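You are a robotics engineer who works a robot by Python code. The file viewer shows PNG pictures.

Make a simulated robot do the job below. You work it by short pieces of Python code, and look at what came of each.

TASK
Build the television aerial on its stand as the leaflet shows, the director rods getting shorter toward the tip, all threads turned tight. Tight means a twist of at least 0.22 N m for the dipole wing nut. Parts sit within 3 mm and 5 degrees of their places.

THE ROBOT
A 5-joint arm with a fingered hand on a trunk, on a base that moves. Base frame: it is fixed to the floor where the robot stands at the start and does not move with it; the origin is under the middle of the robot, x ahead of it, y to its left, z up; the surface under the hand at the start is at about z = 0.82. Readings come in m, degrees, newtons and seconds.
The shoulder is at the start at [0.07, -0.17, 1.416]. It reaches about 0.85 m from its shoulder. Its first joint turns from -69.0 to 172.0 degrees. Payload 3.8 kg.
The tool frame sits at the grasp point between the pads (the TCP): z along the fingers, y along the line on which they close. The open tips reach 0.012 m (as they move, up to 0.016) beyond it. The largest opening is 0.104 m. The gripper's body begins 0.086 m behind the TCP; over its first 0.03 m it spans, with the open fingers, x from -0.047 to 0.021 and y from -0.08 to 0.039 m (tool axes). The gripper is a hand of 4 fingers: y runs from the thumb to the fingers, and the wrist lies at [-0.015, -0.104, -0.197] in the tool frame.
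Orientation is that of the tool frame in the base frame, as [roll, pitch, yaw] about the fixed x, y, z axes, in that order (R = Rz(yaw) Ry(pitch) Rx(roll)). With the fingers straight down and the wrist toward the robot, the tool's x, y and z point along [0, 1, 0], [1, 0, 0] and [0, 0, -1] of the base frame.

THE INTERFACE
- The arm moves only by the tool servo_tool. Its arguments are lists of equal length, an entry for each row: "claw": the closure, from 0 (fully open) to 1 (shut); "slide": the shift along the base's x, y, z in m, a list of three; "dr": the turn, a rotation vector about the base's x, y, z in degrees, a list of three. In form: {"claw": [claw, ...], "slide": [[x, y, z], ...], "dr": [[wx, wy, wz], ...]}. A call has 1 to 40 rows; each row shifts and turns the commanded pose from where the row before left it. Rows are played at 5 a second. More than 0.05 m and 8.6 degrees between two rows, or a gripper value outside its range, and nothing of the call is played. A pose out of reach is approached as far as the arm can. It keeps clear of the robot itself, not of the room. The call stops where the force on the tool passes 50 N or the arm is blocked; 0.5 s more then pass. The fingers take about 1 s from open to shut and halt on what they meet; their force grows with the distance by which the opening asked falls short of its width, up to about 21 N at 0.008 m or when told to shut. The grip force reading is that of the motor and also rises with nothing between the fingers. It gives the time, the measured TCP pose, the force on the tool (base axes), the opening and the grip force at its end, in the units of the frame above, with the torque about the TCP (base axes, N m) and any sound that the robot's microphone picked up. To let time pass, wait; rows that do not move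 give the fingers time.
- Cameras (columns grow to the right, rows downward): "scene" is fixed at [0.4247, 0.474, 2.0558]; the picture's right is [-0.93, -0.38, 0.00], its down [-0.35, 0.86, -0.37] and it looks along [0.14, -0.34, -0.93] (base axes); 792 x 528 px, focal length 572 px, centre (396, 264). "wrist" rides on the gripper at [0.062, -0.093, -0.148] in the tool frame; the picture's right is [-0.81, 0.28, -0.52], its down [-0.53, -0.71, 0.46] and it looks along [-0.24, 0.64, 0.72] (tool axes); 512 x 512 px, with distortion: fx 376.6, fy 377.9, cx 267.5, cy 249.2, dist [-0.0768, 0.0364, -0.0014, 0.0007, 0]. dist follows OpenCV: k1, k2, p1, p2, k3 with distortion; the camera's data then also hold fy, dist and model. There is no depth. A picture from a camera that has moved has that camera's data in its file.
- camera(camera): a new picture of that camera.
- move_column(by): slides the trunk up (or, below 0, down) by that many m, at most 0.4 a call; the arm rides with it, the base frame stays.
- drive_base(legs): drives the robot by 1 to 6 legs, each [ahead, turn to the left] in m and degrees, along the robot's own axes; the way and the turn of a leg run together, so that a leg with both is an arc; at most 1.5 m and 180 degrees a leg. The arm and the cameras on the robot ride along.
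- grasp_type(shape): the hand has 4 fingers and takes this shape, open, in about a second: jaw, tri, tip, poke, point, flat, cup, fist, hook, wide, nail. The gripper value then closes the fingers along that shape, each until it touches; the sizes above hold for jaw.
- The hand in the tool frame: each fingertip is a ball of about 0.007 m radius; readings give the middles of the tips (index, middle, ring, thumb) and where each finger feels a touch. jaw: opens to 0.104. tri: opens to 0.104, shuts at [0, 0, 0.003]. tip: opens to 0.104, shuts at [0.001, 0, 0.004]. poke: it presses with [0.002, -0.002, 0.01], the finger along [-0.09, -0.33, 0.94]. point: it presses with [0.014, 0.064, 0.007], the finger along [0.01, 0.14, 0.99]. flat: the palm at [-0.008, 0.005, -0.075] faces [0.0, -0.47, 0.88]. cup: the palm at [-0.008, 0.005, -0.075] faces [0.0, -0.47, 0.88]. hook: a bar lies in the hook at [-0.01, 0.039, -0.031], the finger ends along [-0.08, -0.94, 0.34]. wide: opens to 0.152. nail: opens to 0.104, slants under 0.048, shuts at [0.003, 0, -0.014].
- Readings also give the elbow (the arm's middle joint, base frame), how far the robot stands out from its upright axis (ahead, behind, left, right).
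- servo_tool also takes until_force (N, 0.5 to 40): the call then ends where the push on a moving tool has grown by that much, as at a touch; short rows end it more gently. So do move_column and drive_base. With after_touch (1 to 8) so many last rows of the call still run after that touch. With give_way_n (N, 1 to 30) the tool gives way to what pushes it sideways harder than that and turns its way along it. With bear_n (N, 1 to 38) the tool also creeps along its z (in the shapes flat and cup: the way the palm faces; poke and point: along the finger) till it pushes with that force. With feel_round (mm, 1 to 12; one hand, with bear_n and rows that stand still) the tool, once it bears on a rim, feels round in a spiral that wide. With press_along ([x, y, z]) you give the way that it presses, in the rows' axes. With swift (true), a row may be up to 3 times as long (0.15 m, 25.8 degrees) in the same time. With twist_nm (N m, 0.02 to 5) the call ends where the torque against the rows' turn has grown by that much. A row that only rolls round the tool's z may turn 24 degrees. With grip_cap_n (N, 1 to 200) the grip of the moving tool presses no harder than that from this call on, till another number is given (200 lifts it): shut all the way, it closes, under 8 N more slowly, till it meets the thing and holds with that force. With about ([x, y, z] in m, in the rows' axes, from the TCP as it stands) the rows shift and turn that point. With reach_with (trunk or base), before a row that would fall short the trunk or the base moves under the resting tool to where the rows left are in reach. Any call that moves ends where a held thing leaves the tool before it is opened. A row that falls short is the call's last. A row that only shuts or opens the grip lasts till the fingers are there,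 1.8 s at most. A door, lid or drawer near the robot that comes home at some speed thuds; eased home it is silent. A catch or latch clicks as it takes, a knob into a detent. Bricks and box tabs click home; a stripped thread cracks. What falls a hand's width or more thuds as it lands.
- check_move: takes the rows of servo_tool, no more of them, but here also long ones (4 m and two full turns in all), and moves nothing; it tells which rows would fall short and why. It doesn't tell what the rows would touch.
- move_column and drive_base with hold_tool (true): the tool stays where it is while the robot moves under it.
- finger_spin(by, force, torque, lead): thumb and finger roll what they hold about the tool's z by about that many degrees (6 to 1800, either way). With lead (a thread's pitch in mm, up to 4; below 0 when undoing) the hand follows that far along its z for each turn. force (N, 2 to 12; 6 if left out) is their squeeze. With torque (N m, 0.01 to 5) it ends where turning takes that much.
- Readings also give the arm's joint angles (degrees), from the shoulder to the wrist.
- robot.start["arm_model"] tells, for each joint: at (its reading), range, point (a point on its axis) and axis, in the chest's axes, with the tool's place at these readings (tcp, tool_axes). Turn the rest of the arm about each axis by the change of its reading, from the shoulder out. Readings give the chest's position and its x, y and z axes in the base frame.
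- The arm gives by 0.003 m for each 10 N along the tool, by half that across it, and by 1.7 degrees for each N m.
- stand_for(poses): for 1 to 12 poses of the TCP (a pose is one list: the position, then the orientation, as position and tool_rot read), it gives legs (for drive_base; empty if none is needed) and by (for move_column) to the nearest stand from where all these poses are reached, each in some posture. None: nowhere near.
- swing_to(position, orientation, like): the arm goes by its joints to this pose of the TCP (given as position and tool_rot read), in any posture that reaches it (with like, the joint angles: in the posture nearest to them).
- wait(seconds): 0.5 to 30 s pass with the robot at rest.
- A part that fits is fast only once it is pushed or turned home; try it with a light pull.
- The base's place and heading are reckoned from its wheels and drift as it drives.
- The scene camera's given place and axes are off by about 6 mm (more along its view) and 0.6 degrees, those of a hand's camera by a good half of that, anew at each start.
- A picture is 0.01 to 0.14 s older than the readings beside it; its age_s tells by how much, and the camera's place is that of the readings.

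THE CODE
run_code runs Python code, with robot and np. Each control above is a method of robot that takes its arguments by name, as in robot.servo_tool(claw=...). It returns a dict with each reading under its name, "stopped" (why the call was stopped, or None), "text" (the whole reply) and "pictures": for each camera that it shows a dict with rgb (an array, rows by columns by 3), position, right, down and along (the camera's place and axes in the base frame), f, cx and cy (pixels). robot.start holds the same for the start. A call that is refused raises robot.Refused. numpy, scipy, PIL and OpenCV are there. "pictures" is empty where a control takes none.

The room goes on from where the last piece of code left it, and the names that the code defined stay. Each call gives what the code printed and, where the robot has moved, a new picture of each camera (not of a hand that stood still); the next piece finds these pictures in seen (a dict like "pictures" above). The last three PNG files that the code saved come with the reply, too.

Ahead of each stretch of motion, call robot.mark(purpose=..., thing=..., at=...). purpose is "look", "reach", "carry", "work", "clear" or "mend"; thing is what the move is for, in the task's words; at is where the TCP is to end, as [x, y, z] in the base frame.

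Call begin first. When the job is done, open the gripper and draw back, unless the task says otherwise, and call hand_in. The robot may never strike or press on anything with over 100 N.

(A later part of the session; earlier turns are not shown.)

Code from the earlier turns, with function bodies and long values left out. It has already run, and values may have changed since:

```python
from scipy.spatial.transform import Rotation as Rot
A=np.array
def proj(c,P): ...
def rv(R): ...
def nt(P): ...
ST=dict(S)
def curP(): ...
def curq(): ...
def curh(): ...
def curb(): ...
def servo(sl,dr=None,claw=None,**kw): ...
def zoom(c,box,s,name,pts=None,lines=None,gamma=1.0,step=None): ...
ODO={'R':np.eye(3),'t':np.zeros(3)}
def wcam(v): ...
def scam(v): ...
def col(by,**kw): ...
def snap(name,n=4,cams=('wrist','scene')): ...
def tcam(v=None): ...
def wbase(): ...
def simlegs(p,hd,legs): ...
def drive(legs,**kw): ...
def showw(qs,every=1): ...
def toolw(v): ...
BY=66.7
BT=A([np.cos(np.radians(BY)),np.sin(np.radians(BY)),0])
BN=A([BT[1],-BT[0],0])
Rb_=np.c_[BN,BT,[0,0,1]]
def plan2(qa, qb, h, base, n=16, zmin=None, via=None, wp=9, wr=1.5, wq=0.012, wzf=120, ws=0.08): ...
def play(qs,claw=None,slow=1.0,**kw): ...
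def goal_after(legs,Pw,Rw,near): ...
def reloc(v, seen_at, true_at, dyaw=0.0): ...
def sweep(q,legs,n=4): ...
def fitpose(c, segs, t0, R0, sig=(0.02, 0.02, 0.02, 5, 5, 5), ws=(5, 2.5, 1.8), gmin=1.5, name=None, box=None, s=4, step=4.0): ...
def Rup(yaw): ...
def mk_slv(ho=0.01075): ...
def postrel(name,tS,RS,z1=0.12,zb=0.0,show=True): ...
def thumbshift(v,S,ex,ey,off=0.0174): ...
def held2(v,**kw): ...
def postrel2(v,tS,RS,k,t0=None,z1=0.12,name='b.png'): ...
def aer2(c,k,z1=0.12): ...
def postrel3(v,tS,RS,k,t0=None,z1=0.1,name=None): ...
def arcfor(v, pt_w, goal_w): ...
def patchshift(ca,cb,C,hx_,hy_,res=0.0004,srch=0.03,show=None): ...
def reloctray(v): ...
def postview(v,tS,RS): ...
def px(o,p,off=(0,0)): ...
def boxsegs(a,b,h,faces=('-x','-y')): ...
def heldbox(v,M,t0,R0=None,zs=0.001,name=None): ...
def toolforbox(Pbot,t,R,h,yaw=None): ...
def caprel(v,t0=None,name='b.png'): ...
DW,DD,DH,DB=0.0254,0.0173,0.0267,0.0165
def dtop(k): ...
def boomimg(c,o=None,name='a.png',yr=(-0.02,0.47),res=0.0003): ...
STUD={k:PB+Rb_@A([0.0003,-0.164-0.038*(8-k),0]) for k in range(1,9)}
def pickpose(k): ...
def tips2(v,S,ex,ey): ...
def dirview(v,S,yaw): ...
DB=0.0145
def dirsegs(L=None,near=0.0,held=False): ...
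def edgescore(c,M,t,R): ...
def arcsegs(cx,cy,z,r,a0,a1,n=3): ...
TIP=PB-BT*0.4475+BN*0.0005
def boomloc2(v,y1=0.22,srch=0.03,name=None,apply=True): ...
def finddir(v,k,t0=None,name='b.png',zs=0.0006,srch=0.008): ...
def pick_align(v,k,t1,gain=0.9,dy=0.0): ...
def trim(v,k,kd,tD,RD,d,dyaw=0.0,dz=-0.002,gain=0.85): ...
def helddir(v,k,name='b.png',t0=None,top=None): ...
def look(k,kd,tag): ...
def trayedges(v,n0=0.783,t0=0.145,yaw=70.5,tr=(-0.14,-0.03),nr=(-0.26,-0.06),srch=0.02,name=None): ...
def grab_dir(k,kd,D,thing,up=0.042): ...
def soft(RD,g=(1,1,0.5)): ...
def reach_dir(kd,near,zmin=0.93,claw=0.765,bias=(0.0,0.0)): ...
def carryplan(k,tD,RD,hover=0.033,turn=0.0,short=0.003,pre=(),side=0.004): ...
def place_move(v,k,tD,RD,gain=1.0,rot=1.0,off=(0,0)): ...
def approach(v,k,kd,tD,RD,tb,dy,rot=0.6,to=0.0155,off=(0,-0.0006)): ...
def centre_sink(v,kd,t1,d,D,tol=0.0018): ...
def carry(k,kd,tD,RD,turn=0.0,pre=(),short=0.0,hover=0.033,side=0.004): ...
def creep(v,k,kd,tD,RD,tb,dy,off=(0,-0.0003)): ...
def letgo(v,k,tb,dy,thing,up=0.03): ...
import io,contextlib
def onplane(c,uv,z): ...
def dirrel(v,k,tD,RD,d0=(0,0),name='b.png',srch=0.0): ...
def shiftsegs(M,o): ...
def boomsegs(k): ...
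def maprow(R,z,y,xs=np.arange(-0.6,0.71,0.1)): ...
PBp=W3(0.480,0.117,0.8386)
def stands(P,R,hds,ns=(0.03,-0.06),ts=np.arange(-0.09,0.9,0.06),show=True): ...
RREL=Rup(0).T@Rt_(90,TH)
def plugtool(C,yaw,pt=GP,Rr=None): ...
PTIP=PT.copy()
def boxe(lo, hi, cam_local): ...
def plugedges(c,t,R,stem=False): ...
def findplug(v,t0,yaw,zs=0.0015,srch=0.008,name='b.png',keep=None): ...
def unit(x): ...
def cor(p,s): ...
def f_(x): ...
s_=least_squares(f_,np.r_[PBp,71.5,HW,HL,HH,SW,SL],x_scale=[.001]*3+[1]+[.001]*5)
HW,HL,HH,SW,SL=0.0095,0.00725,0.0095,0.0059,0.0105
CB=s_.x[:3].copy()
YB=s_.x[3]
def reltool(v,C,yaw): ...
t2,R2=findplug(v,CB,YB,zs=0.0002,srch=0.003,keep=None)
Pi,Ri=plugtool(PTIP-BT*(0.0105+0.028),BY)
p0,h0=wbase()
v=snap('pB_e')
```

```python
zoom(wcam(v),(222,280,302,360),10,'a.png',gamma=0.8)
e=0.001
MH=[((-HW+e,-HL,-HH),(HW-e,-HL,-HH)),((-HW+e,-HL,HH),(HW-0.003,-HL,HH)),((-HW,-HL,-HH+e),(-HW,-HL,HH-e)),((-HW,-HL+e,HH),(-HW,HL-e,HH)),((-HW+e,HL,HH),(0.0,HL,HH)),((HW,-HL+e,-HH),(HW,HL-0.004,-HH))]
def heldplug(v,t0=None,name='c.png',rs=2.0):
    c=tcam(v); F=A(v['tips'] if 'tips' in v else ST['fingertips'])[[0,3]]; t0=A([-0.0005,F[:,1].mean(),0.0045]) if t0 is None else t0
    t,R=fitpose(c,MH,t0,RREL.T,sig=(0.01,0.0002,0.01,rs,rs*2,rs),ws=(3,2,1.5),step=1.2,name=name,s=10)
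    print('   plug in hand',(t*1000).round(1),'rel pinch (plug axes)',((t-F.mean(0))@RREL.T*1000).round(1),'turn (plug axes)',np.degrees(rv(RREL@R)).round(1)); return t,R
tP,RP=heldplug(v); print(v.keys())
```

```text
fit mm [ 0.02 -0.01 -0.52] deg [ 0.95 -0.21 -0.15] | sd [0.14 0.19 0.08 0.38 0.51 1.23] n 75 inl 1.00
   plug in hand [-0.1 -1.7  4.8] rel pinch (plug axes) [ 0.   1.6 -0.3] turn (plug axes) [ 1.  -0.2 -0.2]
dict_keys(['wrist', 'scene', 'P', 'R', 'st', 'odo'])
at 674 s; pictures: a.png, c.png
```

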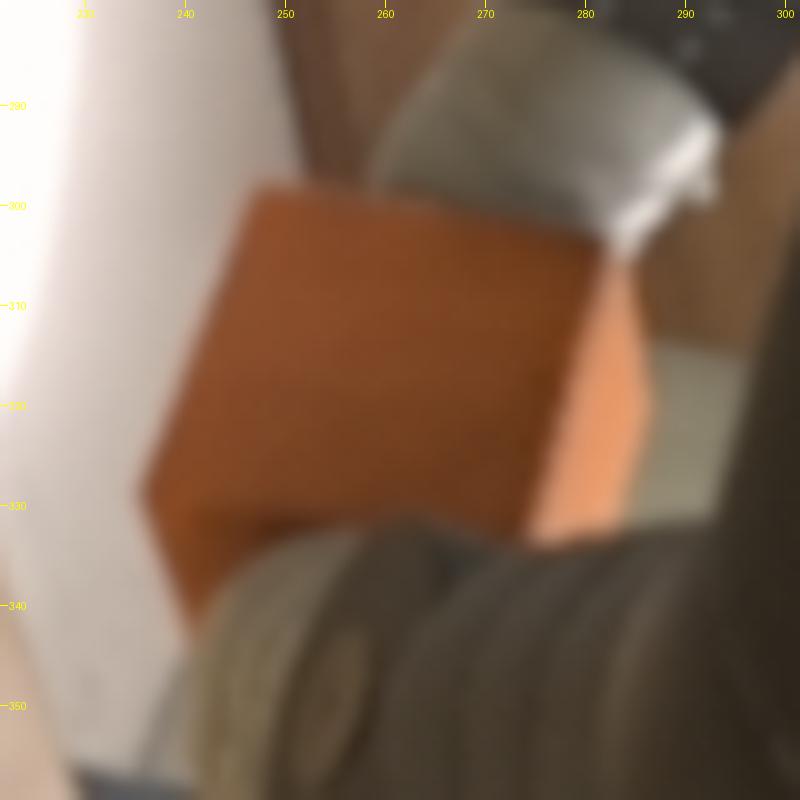

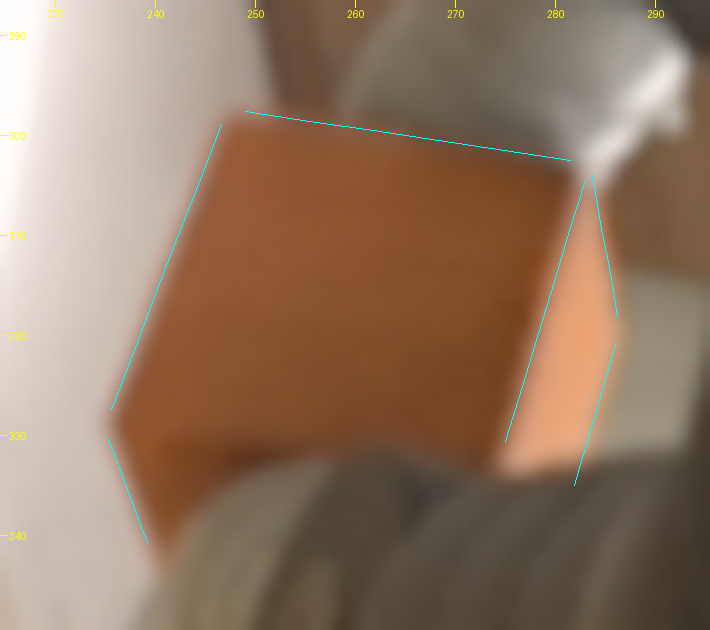

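```python
def toolforplug(C,yaw,tP,RP):
    R=Rup(yaw)@RP.T; return C-R@tP,R
RPs=RREL.T@Rot.from_rotvec(rv(RREL@RP)*0.4).as_matrix()
Pi,Ri=toolforplug(PTIP-BT*(SL+0.028),BY,tP,RPs); p0,h0=wbase()
legs=[[0.05,11.5],[0.19,BY-h0-11.5]]; x=goal_after(legs,Pi,Ri,[-54,72,52,77,-22]); print(x,curh())
Q=plan2(curq(),x[:5],curh(),curb(),via=A([0,0,0.01])); showw(Q,4); sweep(x,legs)
assert abs(x[5]-curh())<0.006
r=play(Q); r=drive(legs)
v=snap('pB_f'); tP,RP=heldplug(v)
```

```text
[-54.2318  72.4079  52.9669  76.3018 -22.2223   1.3591] 1.3581
[-61.  75.  86.  50. -30.] tcp [0.476 0.112 0.899] yaw 161 lean 50 knuckle [0.427 0.08  0.925] cam [ 0.572 -0.04   0.947]
[-60.  75.  78.  58. -29.] tcp [0.514 0.097 0.906] yaw 161 lean 50 knuckle [0.465 0.066 0.932] cam [ 0.61  -0.054  0.952]
[-59.  75.  69.  66. -27.] tcp [0.552 0.083 0.915] yaw 160 lean 50 knuckle [0.502 0.052 0.941] cam [ 0.644 -0.071  0.961]
[-57.  74.  61.  72. -25.] tcp [0.589 0.068 0.923] yaw 157 lean 50 knuckle [0.537 0.04  0.95 ] cam [ 0.672 -0.091  0.971]
[-54.  72.  53.  76. -22.] tcp [0.625 0.052 0.932] yaw 152 lean 50 knuckle [0.571 0.029 0.958] cam [ 0.695 -0.112  0.98 ]
sweep [[0.625, 0.052, 0.932], [0.619, 0.095, 0.932], [0.611, 0.137, 0.932], [0.601, 0.178, 0.932], [0.589, 0.219, 0.932], [0.589, 0.219, 0.932], [0.594, 0.249, 0.932], [0.601, 0.28, 0.932], [0.608, 0.31, 0.932], [0.616, 0.339, 0.932]]
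stop: None | P [ 0.6052 -0.1841  0.9319] nt [0.6319 0.0285 0.9319] rpy [179.9, 49.7, -119.6] F [0.5, 0.3, 0.3] T [0.01, 0.02, -0.03] gap 0.0168 gf 10.8
   q [-54.2  72.7  53.1  76.2 -22.2] h 1.3559 base [-0.0056, -0.0905, 60.6] clk 676.2
    {'touch': [[0.0001, 0.0097, 0.0049], None, None, [0.0, -0.0098, 0.0029]], "joints allow a turn about the tool's z of": [20.0, 0.0]}
stop: None | P [0.7021 0.0866 0.9311] nt [0.6329 0.316  0.9311] rpy [-179.8, 49.7, -115.0] F [-0.3, 0.1, 0.1] T [-0.02, -0.01, 0.01] gap 0.0168 gf 10.5
   q [-54.2  72.6  53.2  76.1 -22.3] h 1.3577 base [0.0886, 0.1327, 64.6] clk 679.1
    {'touch': [[0.0002, 0.0102, 0.0043], None, None, [-0.0012, -0.0103, 0.0031]]}
   base by wheels [0.0288 0.1644] hd 66.4 | by command [0.0292 0.1606] hd 66.7
fit mm [ 0.42 -0.06 -0.58] deg [ 0.44 -1.24 -1.49] | sd [0.14 0.19 0.08 0.38 0.47 1.26] n 74 inl 1.00
   plug in hand [-0.  -1.1  4.8] rel pinch (plug axes) [ 0.4  1.3 -1.5] turn (plug axes) [ 0.4 -1.2 -1.5]
at 679 s; pictures: scene, wrist, c.png
```

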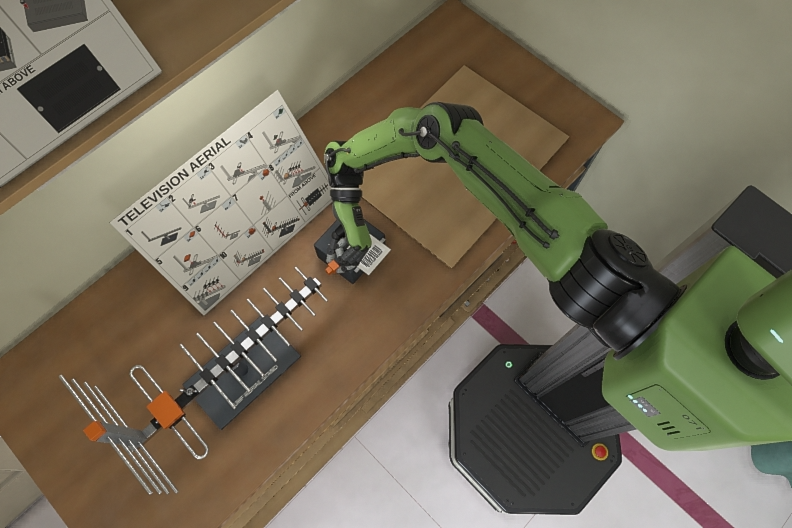

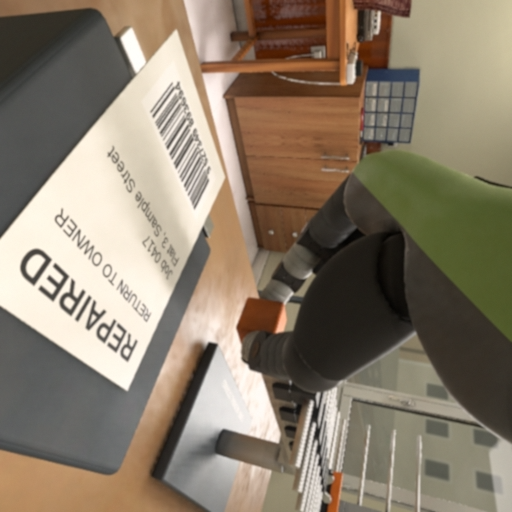

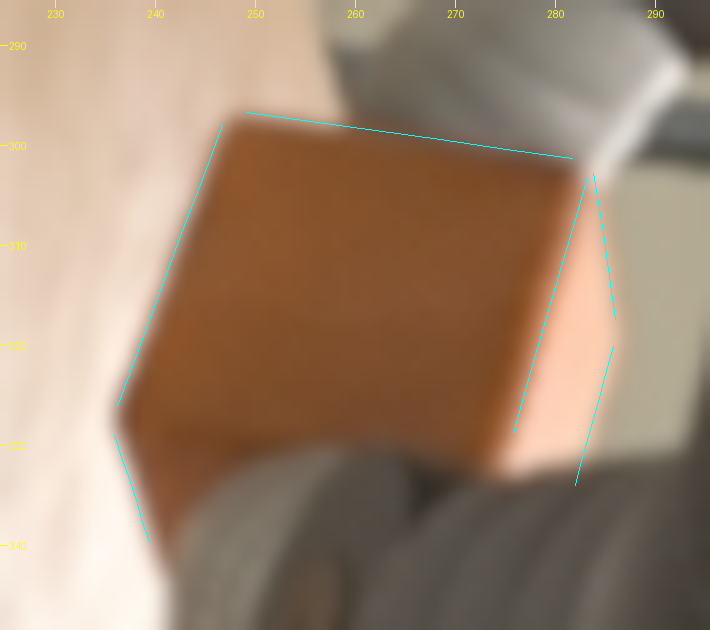

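```python
cs=scam(v); o,Rt=toolw(v); Cp=o+Rt@tP; Rp=Rt@RP
print('plug rel seat',((Cp-PTIP)@Rb_*1000).round(1),np.degrees(rv(Rp@Rup(BY).T))@Rb_)
def wire(c,t,R,E): return [proj(c,A([t+R@A(s[0]),t+R@A(s[1])])) for s in E]
BE=[((s*0.009,0,z),(s*0.009,0.45,z)) for s in (-1,1) for z in (0,-0.018)]+[((-0.009,0,0),(0.009,0,0))]
zoom(cs,(290,245,355,305),14,'a.png')
zoom(cs,(290,245,355,305),14,'b.png',lines=wire(cs,Cp,Rp,plugedges(cs,Cp,Rp,True))+wire(cs,TIP,Rup(BY),BE))
c=wcam(v); zoom(c,(200,320,360,512),5,'c.png',lines=wire(c,TIP,Rup(BY),BE)+[proj(c,A([STUD[k]+BN*x+[0,0,DB-0.004] for x in (-0.05,0.05)])) for k in range(1,5)])
```

```text
plug rel seat [  0.4 -35.2  -0.8] [ 0.2195 -1.3326 -1.2695]
at 679 s; pictures: a.png, b.png, c.png
```

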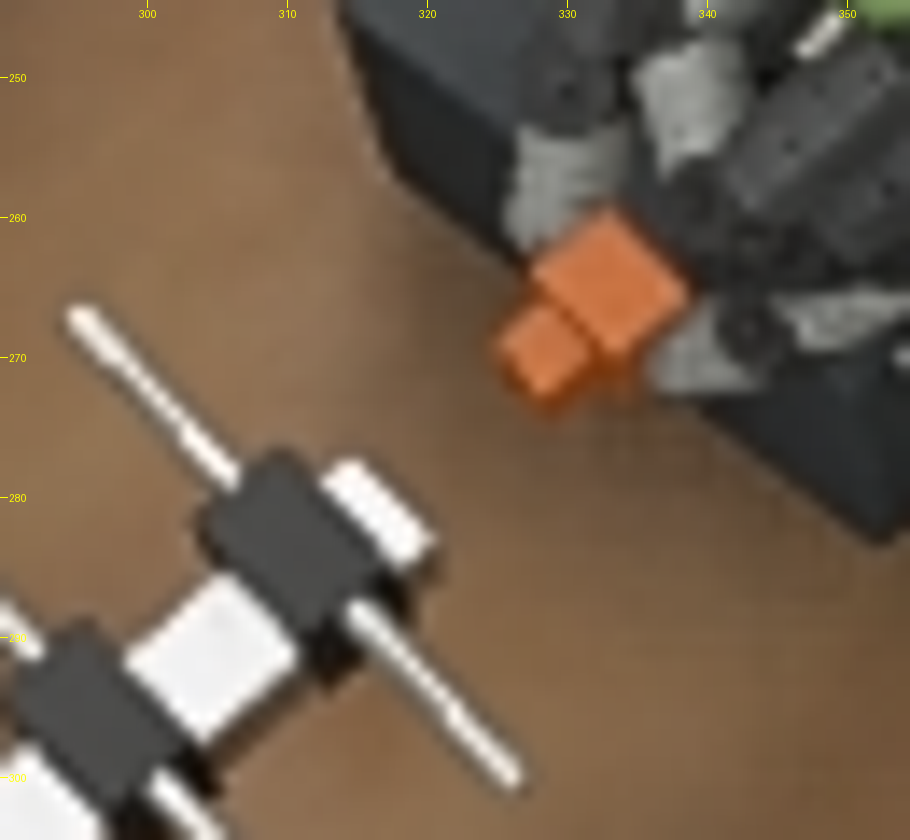

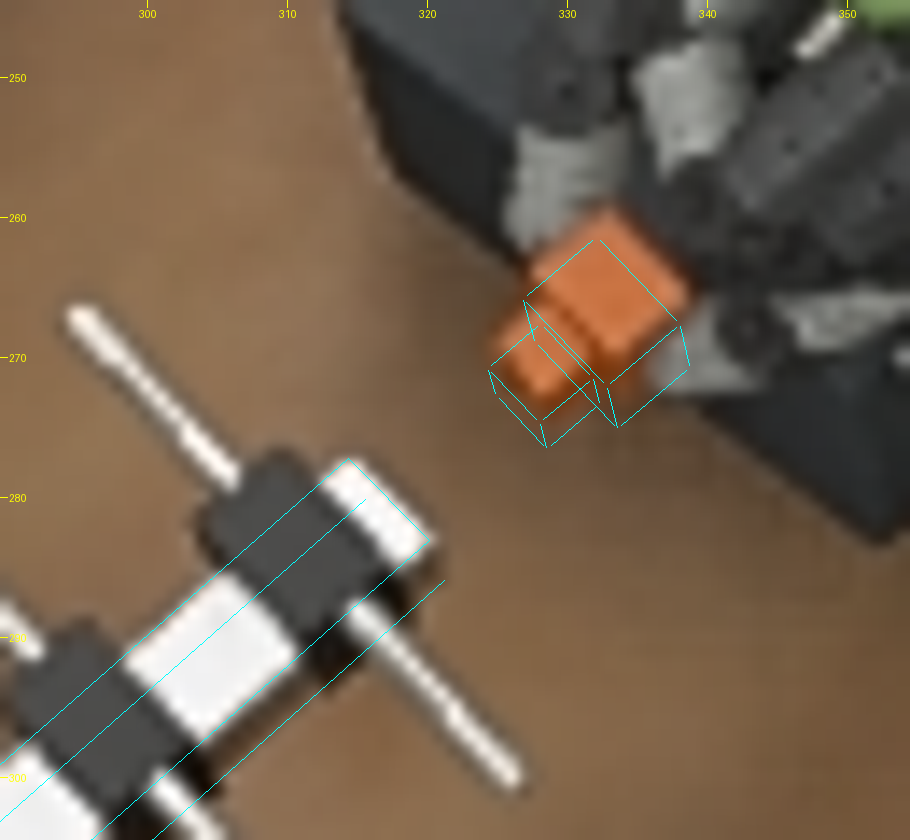

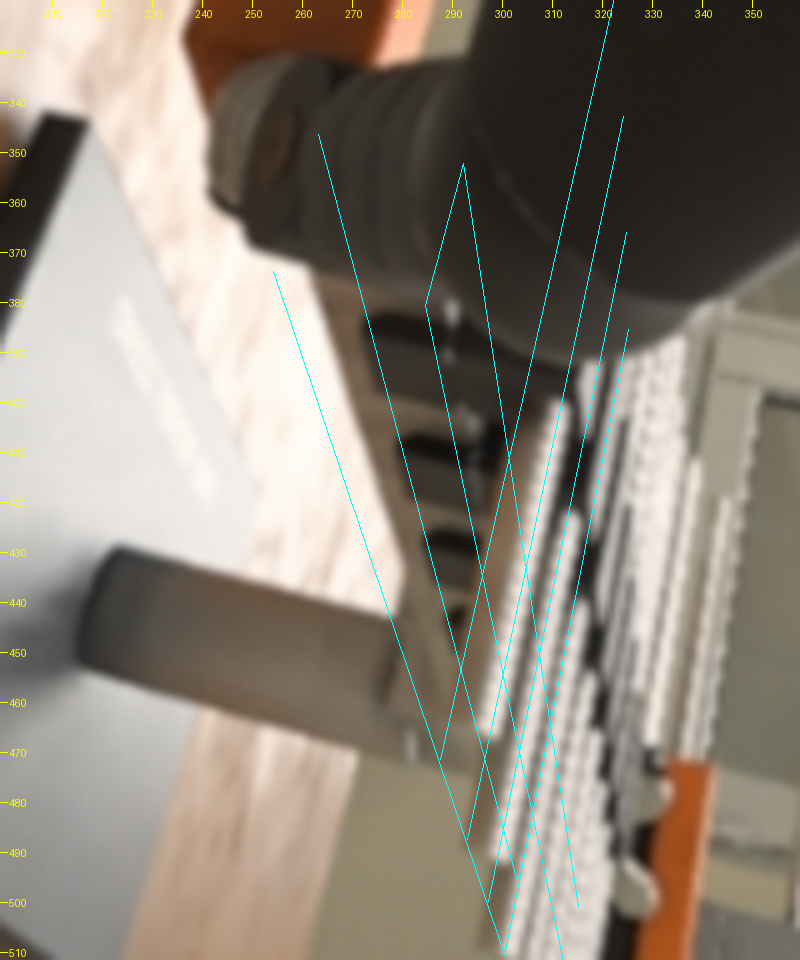

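```python
LEN={1:0.102,2:0.110,3:0.121,4:0.132}
def ys(k): return 0.0175+0.038*(k-1)
SB=[((s*0.009,ys(k)+0.0135,0),(s*0.009,ys(k)+0.0275,0)) for s in (1,-1) for k in (1,2,3)]
SBr=[((sx*0.018,ys(k),DB-0.004),(sx*(LEN[k]/2-0.004),ys(k),DB-0.004),0.003,s) for k in (1,2,3) for sx in (1,-1) for s in (1,-1)]
SP=[((HW,-HL+e,HH),(HW,HL-e,HH)),((-HW,-HL+e,HH),(-HW,HL-e,HH)),((-HW+e,-HL,HH),(HW-e,-HL,HH)),((SW,HL+0.003,SW),(SW,HL+SL-e,SW)),((-SW,HL+0.003,SW),(-SW,HL+SL-e,SW)),((-SW+e,HL+SL,SW),(SW-e,HL+SL,SW))]
cs=scam(v)
tS,RS=fitpose(cs,SB+SBr,TIP,Rup(BY),sig=(0.01,0.01,0.00005,0.02,0.02,0.5),ws=(1.5,1.2),step=0.8,name='a.png',s=10); print('boom in scene',((tS-TIP)@Rb_*1000).round(2))
tQ,RQ=fitpose(cs,SP,Cp+BN*0.004-BT*0.001,Rp,sig=(0.01,0.01,0.00005,0.02,0.02,2),ws=(1.5,1.2),step=0.6,name='b.png',s=20); print('plug in scene',((tQ-PTIP-(tS-TIP))@Rb_*1000).round(2),np.degrees(rv(RQ@RS.T)).round(1))
WB=[((0.009,0.02,-0.018),(0.009,0.085,-0.018))]+[((0.020,ys(1),DB-0.004),(0.048,ys(1),DB-0.004),0.003,s) for s in (1,-1)]+[((0.022,ys(2),DB-0.004),(0.052,ys(2),DB-0.004),0.003,s) for s in (1,-1)]+[((DW/2,ys(k)-0.007,DB-DH),(DW/2,ys(k)+0.007,DB-DH)) for k in (1,2,3)]
tW,RW=fitpose(c,WB,TIP-BN*0.004+BT*0.001+A([0,0,0.002]),Rup(BY),sig=(0.01,0.01,0.01,0.2,0.2,0.4),ws=(4,2.5,1.5),step=1.5,name='c.png',s=6); print('boom in wrist',((tW-TIP)@Rb_*1000).round(2))
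print('ends',proj(c,A([tW+RW@A([LEN[k]/2,ys(k),DB-0.004]) for k in (1,2)])).round(1))
```

```text
fit mm [-0.5  -1.33 -0.  ] deg [-0.   -0.   -0.16] | sd [0.25 0.11 0.05 0.02 0.02 0.14] n 216 inl 1.00
boom in scene [-0.5  -1.33 -0.  ]
fit mm [-1.3  -2.43 -0.  ] deg [ 0.    0.   -0.15] | sd [0.24 0.25 0.05 0.02 0.02 1.2 ] n 47 inl 1.00
plug in scene [  3.59 -37.26  -0.85] [-0.3 -1.3 -1.3]
fit mm [-0.03 -2.25  0.63] deg [-0.19 -0.06  0.11] | sd [0.65 2.81 0.38 0.12 0.16 0.29] n 85 inl 1.00
boom in wrist [-4.03 -1.25  2.63]
ends [[293.6 466.3]
 [296.5 490.1]]
at 679 s; pictures: a.png, b.png, c.png
```

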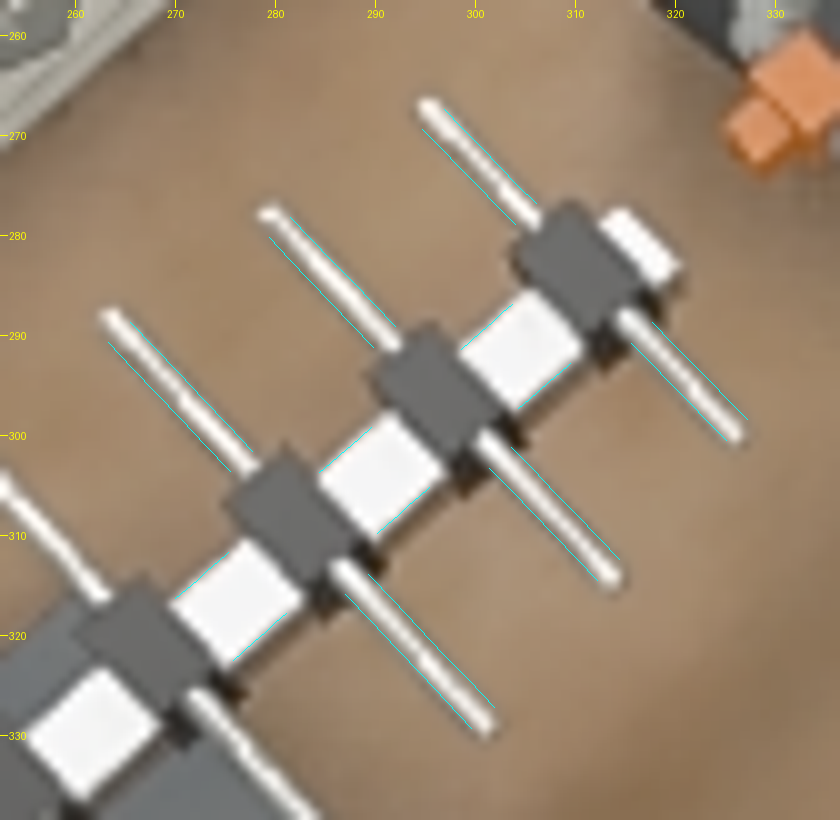

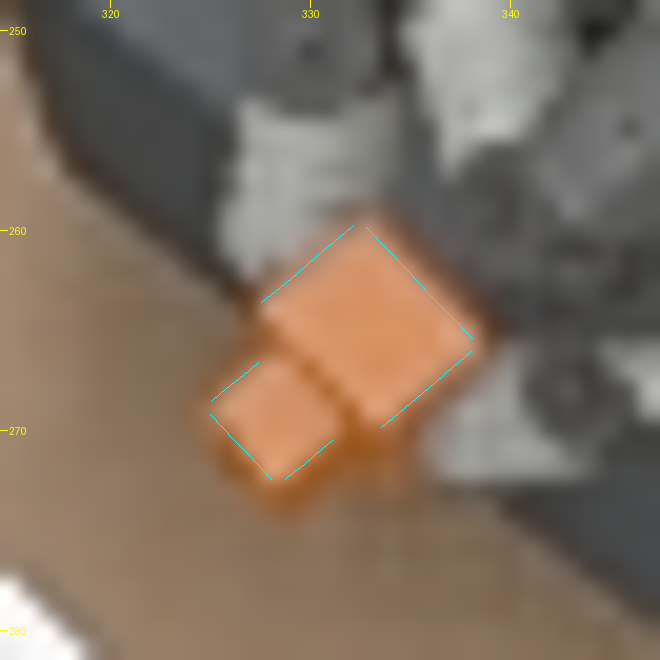

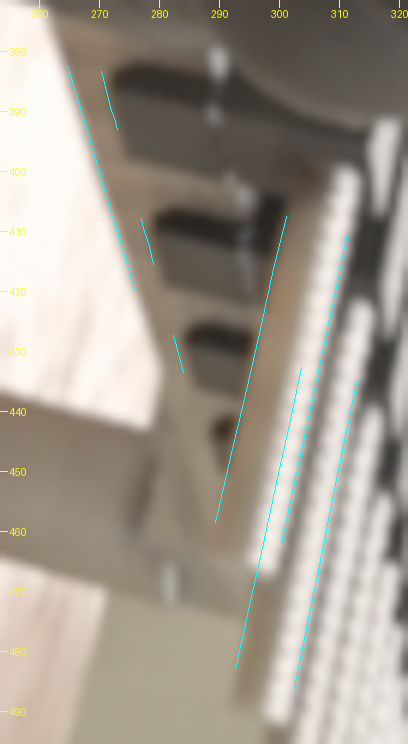

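```python
def quiet(f,*a,**k):
    with contextlib.redirect_stdout(io.StringIO()): return f(*a,**k)
WB=WB[:5]
def tiprel(v,guess,names=(None,None),stem=True):
    # plug centre relative to its seat in boom axes; guess likewise
    cs=scam(v); c=wcam(v); tP,RP=heldplug(v,name=None); o,Rt=toolw(v); Cp=o+Rt@tP; Rp=Rt@RP; g=A(guess,float)
    tS,RS=quiet(fitpose,cs,SB+SBr,TIP,Rup(BY),sig=(0.01,0.01,0.00005,0.02,0.02,0.5),ws=(1.5,1.2),step=0.8); seatS=tS+(PTIP-TIP)
    for it in range(3):
        tQ,RQ=quiet(fitpose,cs,SP if stem else SP[:3],seatS+Rb_@g,Rup(BY),sig=(0.01,0.01,0.00005,0.02,0.02,2),ws=(1.5,1.2),step=0.6,name=names[0],s=20); g[:2]=((tQ-seatS)@Rb_)[:2]; xs=g[0]
        tW,RW=quiet(fitpose,c,WB,Cp-Rb_@g+(TIP-PTIP),Rup(BY),sig=(0.0004,0.0004,0.01,0.15,0.15,0.4),ws=(3,2,1.5),step=1.5,name=names[1],s=6); gw=(Cp-(tW+RW@((PTIP-TIP)@Rb_)))@Rb_; g[2]=gw[2]
    tF,RF=quiet(fitpose,c,WB,tW,Rup(BY),sig=(0.004,0.0004,0.01,0.15,0.15,0.4),ws=(2,1.5),step=1.5); gf=(Cp-(tF+RF@((PTIP-TIP)@Rb_)))@Rb_
    print('plug rel seat: joint',(g*1000).round(1),'| hand camera, x free',(gf*1000).round(1),'| turn',(np.degrees(rv(Rp@RW.T))@Rb_).round(1),'yaw in scene %.1f'%np.degrees(rv(RQ@RS.T))[2])
    return g,Cp
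g,Cp=tiprel(v,(0.0045,-0.0375,-0.003),names=('a.png','b.png'))
```

```text
fit mm [ 0.42 -0.06 -0.58] deg [ 0.44 -1.24 -1.49] | sd [0.14 0.19 0.08 0.38 0.47 1.26] n 74 inl 1.00
   plug in hand [-0.  -1.1  4.8] rel pinch (plug axes) [ 0.4  1.3 -1.5] turn (plug axes) [ 0.4 -1.2 -1.5]
plug rel seat: joint [  4.  -38.3  -2.9] | hand camera, x free [  4.4 -38.2  -2.9] | turn [ 0.3 -1.3 -1.6] yaw in scene -1.1
at 679 s; pictures: a.png, b.png
```

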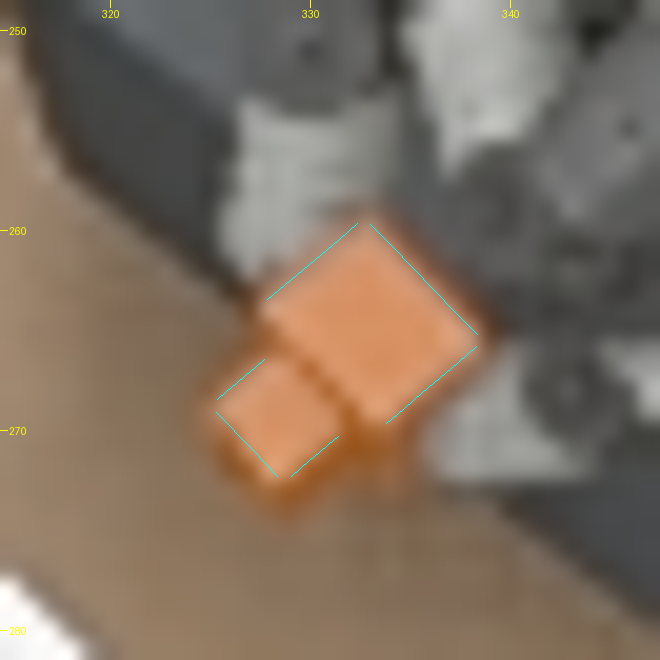

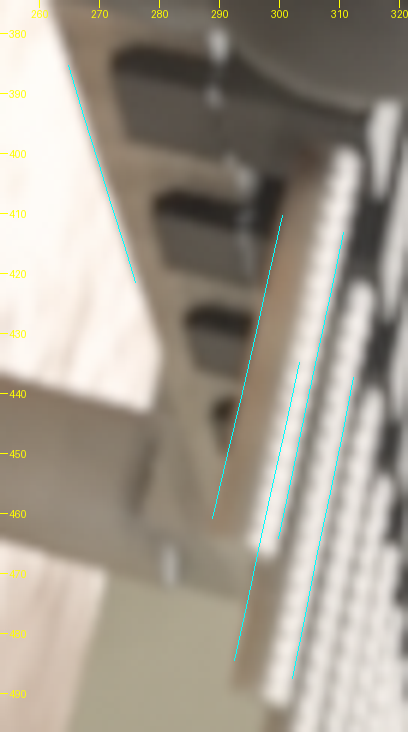

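```python
reloc(v,Cp,PTIP+Rb_@g)
a=arcfor(v,PTIP+Rb_@g,PTIP-BT*0.0138); print(a)
col(0.0029); drive([a])
v=snap('pB_g'); g,Cp=tiprel(v,(0.0,-0.0138,0.0),names=('a.png','b.png'))
```

```text
base now [0.0326 0.1572] 66.7
[0.0147 0.979 ]
stop: None | P [0.7037 0.0873 0.9331] nt [0.6342 0.3172 0.9331] rpy [179.8, 49.8, -115.2] F [0.3, -0.4, -0.8] T [-0.01, 0.03, 0.01] gap 0.0168 gf 11.1
   q [-54.1  72.8  52.8  76.7 -22.1] h 1.3566 base [0.0886, 0.1327, 64.6] clk 679.6
    {'touch': [[-0.0003, 0.0103, 0.0038], None, None, [-0.0006, -0.0106, 0.003]]}
stop: None | P [0.7102 0.1113 0.9338] nt [0.6323 0.342  0.9338] rpy [-179.9, 49.6, -114.1] F [-0.2, 0.3, -0.4] T [-0.04, -0.01, -0.02] gap 0.0168 gf 10.8
   q [-54.2  72.7  53.1  76.2 -22.2] h 1.3594 base [0.0965, 0.1469, 65.3] clk 680.8
    {'touch': [[0.0013, 0.0091, 0.0036], None, None, [0.0012, -0.01, 0.0029]]}
   base by wheels [0.0334 0.1717] hd 67.6 | by command [0.0332 0.1705] hd 67.7
fit mm [ 0.22 -0.07 -0.85] deg [ 0.27 -0.06 -1.6 ] | sd [0.14 0.19 0.08 0.38 0.49 1.24] n 75 inl 1.00
   plug in hand [ 0.2 -1.1  5. ] rel pinch (plug axes) [ 0.2  1.7 -1.4] turn (plug axes) [ 0.3 -0.1 -1.6]
plug rel seat: joint [  0.  -14.8  -0.3] | hand camera, x free [  0.  -14.9  -0.3] | turn [-0.2 -0.  -0.4] yaw in scene -0.9
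at 681 s; pictures: scene, wrist, a.png, b.png
```

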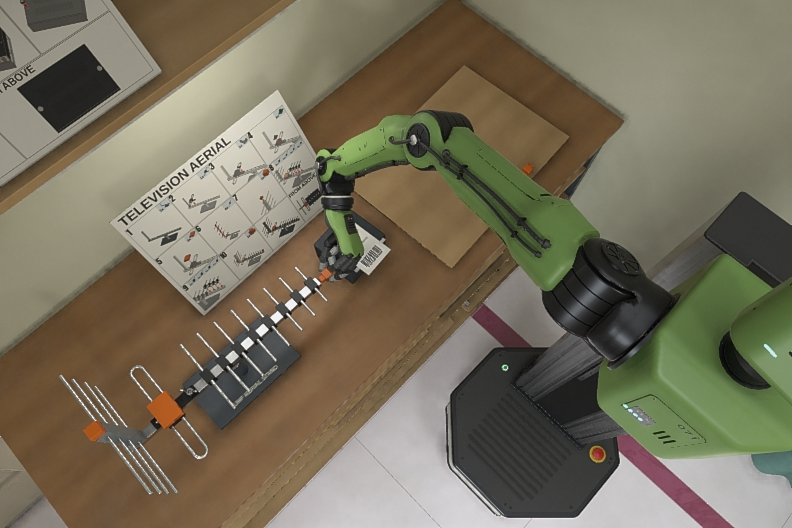

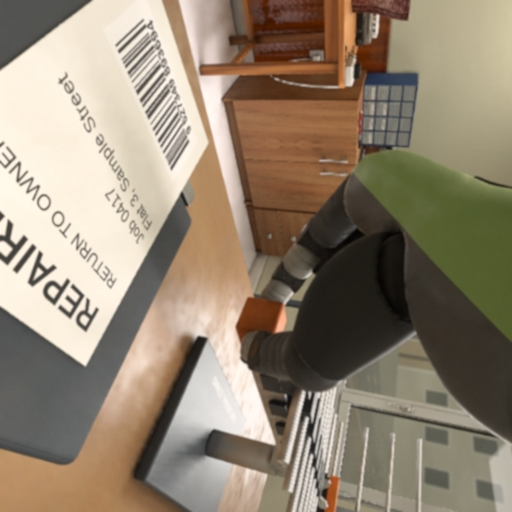

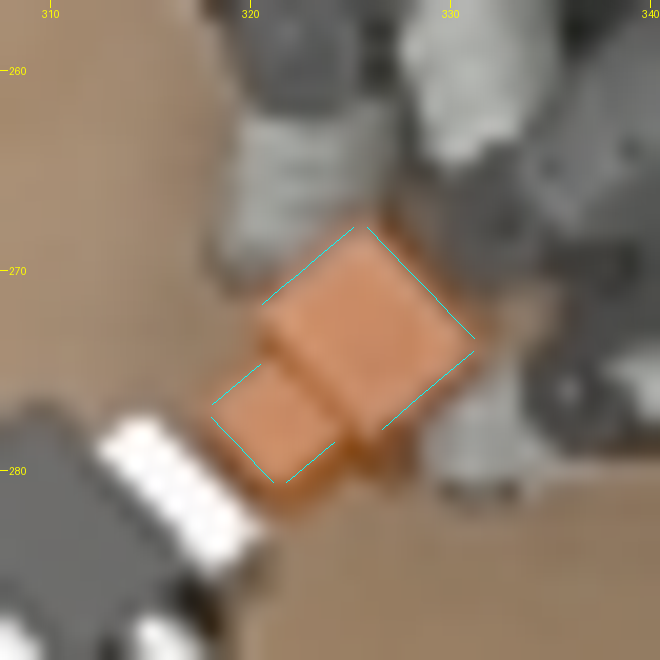

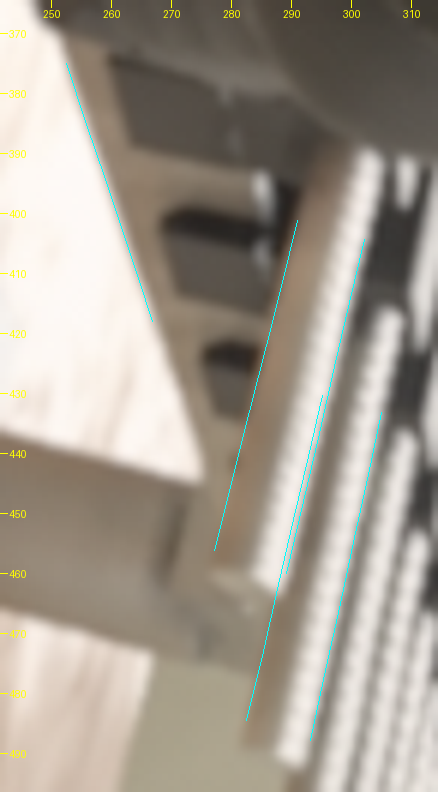

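```python
robot.mark(purpose='work',thing='tip end plug',at=(curP()+ODO['R'].T@BT*0.0148).tolist())
r=drive([[0.008,0]],until_force=3)
F=ODO['R']@A(r['contact_force']); print('force, boom axes',(F@Rb_).round(1))
v=snap('pB_h'); g,Cp=tiprel(v,(0.0,-0.007,0.0),names=('a.png',None),stem=False)
```

```text
stop: stopped in leg 1: the force on the tool changed by as much as was asked; the commanded pose now lies on the row's line, as far along as the tool got | P [0.7117 0.1165 0.9345] nt [0.632  0.3474 0.9345] rpy [-179.9, 49.8, -114.2] F [-1.3, 0.2, 0.0] T [-0.02, 0.01, 0.02] gap 0.0168 gf 11.1
   q [-54.2  72.7  53.1  76.2 -22.2] h 1.3595 base [0.0997, 0.1549, 65.5] clk 682.9
    {'touch': [[0.0013, 0.0108, 0.0037], None, None, [0.0007, -0.0103, 0.0031]], 'stopped in leg 1': "the force on the tool changed by as much as was asked; the commanded pose now lies on the row's line, as far along as the tool got"}
   base by wheels [0.0327 0.1767] hd 67.7 | by command [0.0336 0.1785] hd 67.7
force, boom axes [-1.3 -0.4  0. ]
fit mm [ 0.07 -0.09 -0.96] deg [ 0.42  0.42 -1.64] | sd [0.14 0.19 0.08 0.37 0.5  1.23] n 75 inl 1.00
   plug in hand [ 0.3 -0.9  5. ] rel pinch (plug axes) [ 0.1  1.6 -1.6] turn (plug axes) [ 0.4  0.4 -1.6]
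plug rel seat: joint [ 0.  -8.3 -0.3] | hand camera, x free [-0.3 -8.3 -0.4] | turn [-0.   0.4 -0.4] yaw in scene 0.1
at 683 s; pictures: scene, wrist, a.png
```

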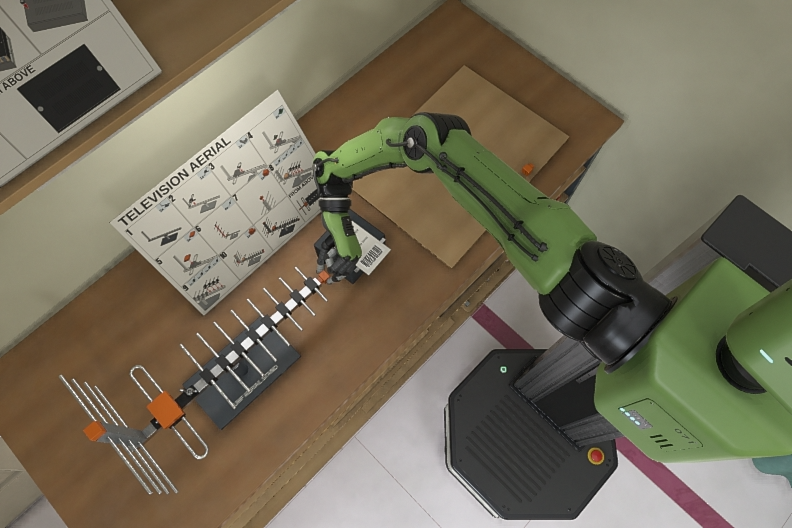

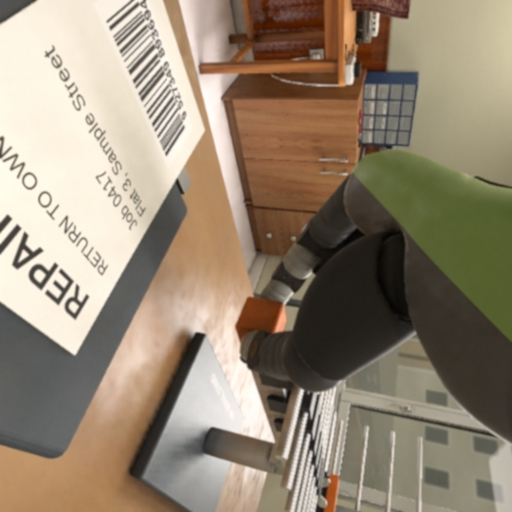

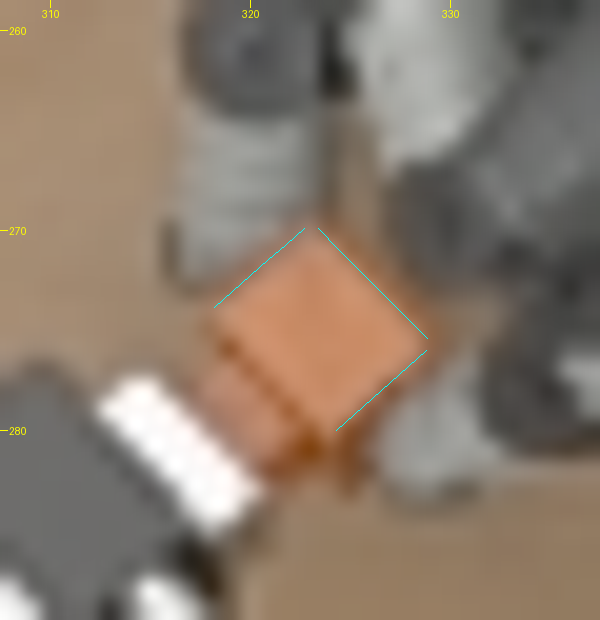

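```python
r=drive([[0.0095,0]],until_force=6)
F=ODO['R']@A(r['contact_force']); print('force, boom axes',(F@Rb_).round(1))
v=snap('pB_i'); g,Cp=tiprel(v,(0.0,-0.002,0.0),names=('a.png',None),stem=False)
```

```text
stop: stopped in leg 1: the force on the tool changed by as much as was asked; the commanded pose now lies on the row's line, as far along as the tool got | P [0.7152 0.1198 0.9341] nt [0.6342 0.3517 0.9341] rpy [-179.9, 49.8, -114.2] F [0.1, -0.3, 0.2] T [0.01, 0.01, 0.01] gap 0.0172 gf 11.2
   q [-54.3  72.5  52.9  76.5 -22.4] h 1.3589 base [0.1023, 0.158, 65.4] clk 684.9
    {'touch': [[0.0015, 0.0098, 0.0042], None, None, [0.0011, -0.0098, 0.0027]], 'stopped in leg 1': "the force on the tool changed by as much as was asked; the commanded pose now lies on the row's line, as far along as the tool got"}
   base by wheels [0.0336 0.184 ] hd 67.6 | by command [0.0331 0.1861] hd 67.7
force, boom axes [ 0.2 -0.2  0.2]
fit mm [ 0.08 -0.1  -1.24] deg [ 1.12 -1.41 -0.38] | sd [0.14 0.19 0.08 0.39 0.49 1.25] n 75 inl 0.99
   plug in hand [ 0.5 -0.8  5.2] rel pinch (plug axes) [ 0.1  2.4 -1. ] turn (plug axes) [ 1.1 -1.4 -0.4]
plug rel seat: joint [ 0.5 -5.  -0.7] | hand camera, x free [ 0.3 -5.  -0.7] | turn [ 0.7 -1.5  0.8] yaw in scene 0.5
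at 685 s; pictures: scene, wrist, a.png
```

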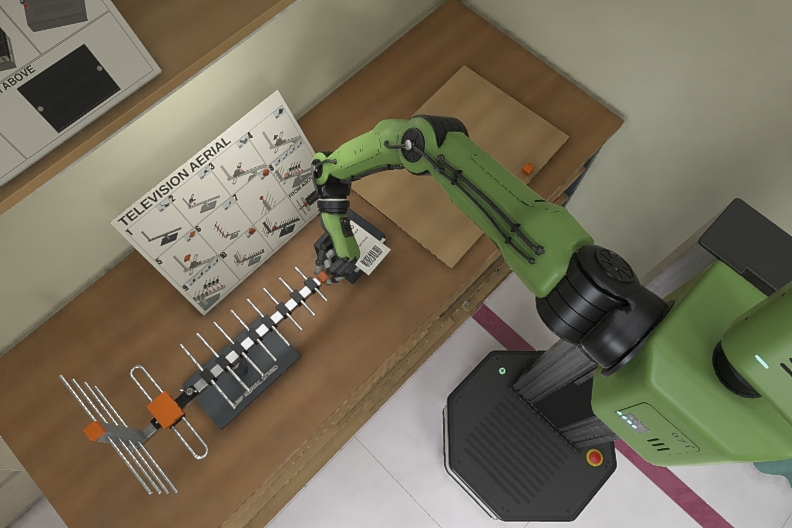

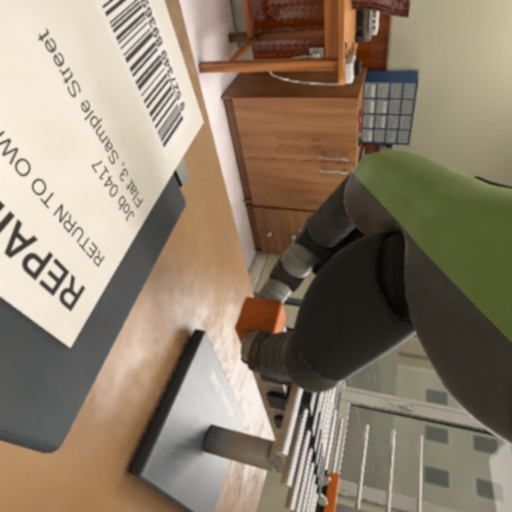

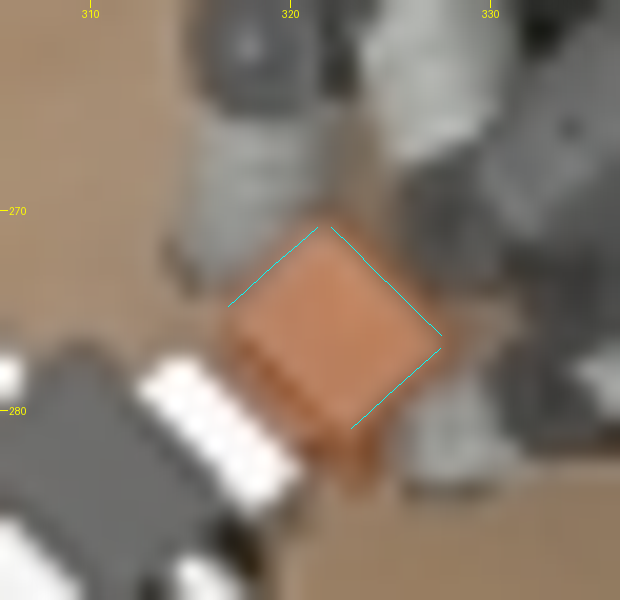

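```python
r=drive([[0.009,0]],until_force=10)
F=ODO['R']@A(r['contact_force']); print('force, boom axes',(F@Rb_).round(1))
v=snap('pB_j'); g,Cp=tiprel(v,(0.0,-0.002,0.0),names=('a.png',None),stem=False)
tS,RS=fitpose(scam(v),SB+SBr,TIP,Rup(BY),sig=(0.01,0.01,0.00005,0.02,0.02,0.5),ws=(1.5,1.2),step=0.8)
```

```text
stop: stopped in leg 1: the force on the tool changed by as much as was asked; the commanded pose now lies on the row's line, as far along as the tool got | P [0.716  0.1234 0.9328] nt [0.6337 0.3553 0.9328] rpy [179.9, 49.6, -114.3] F [0.2, 1.5, 0.8] T [0.02, 0.02, 0.01] gap 0.0172 gf 11.5
   q [-54.5  72.4  52.6  76.9 -22.5] h 1.3594 base [0.1028, 0.1676, 65.4] clk 687.0
    {'touch': [[0.0018, 0.0105, 0.0033], None, None, [0.0009, -0.0105, 0.0022]], 'heard': 'snap', 'stopped in leg 1': "the force on the tool changed by as much as was asked; the commanded pose now lies on the row's line, as far along as the tool got"}
   base by wheels [0.0334 0.1906] hd 67.5 | by command [0.0341 0.193 ] hd 67.6
force, boom axes [-0.5  1.4  0.8]
fit mm [-0.31 -0.13 -1.49] deg [ 2.03 -0.36 -0.77] | sd [0.14 0.19 0.08 0.39 0.51 1.23] n 75 inl 0.97
   plug in hand [ 0.7 -0.4  5.4] rel pinch (plug axes) [-0.3  2.3 -1.2] turn (plug axes) [ 2.  -0.4 -0.8]
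plug rel seat: joint [ 0.7 -2.4 -0.8] | hand camera, x free [ 0.4 -2.3 -0.8] | turn [ 1.5 -0.2  0.4] yaw in scene 1.0
fit mm [-0.49 -1.32 -0.  ] deg [-0.   -0.   -0.16] | sd [0.25 0.11 0.05 0.02 0.02 0.14] n 216 inl 1.00
at 687 s; pictures: scene, wrist, a.png
```

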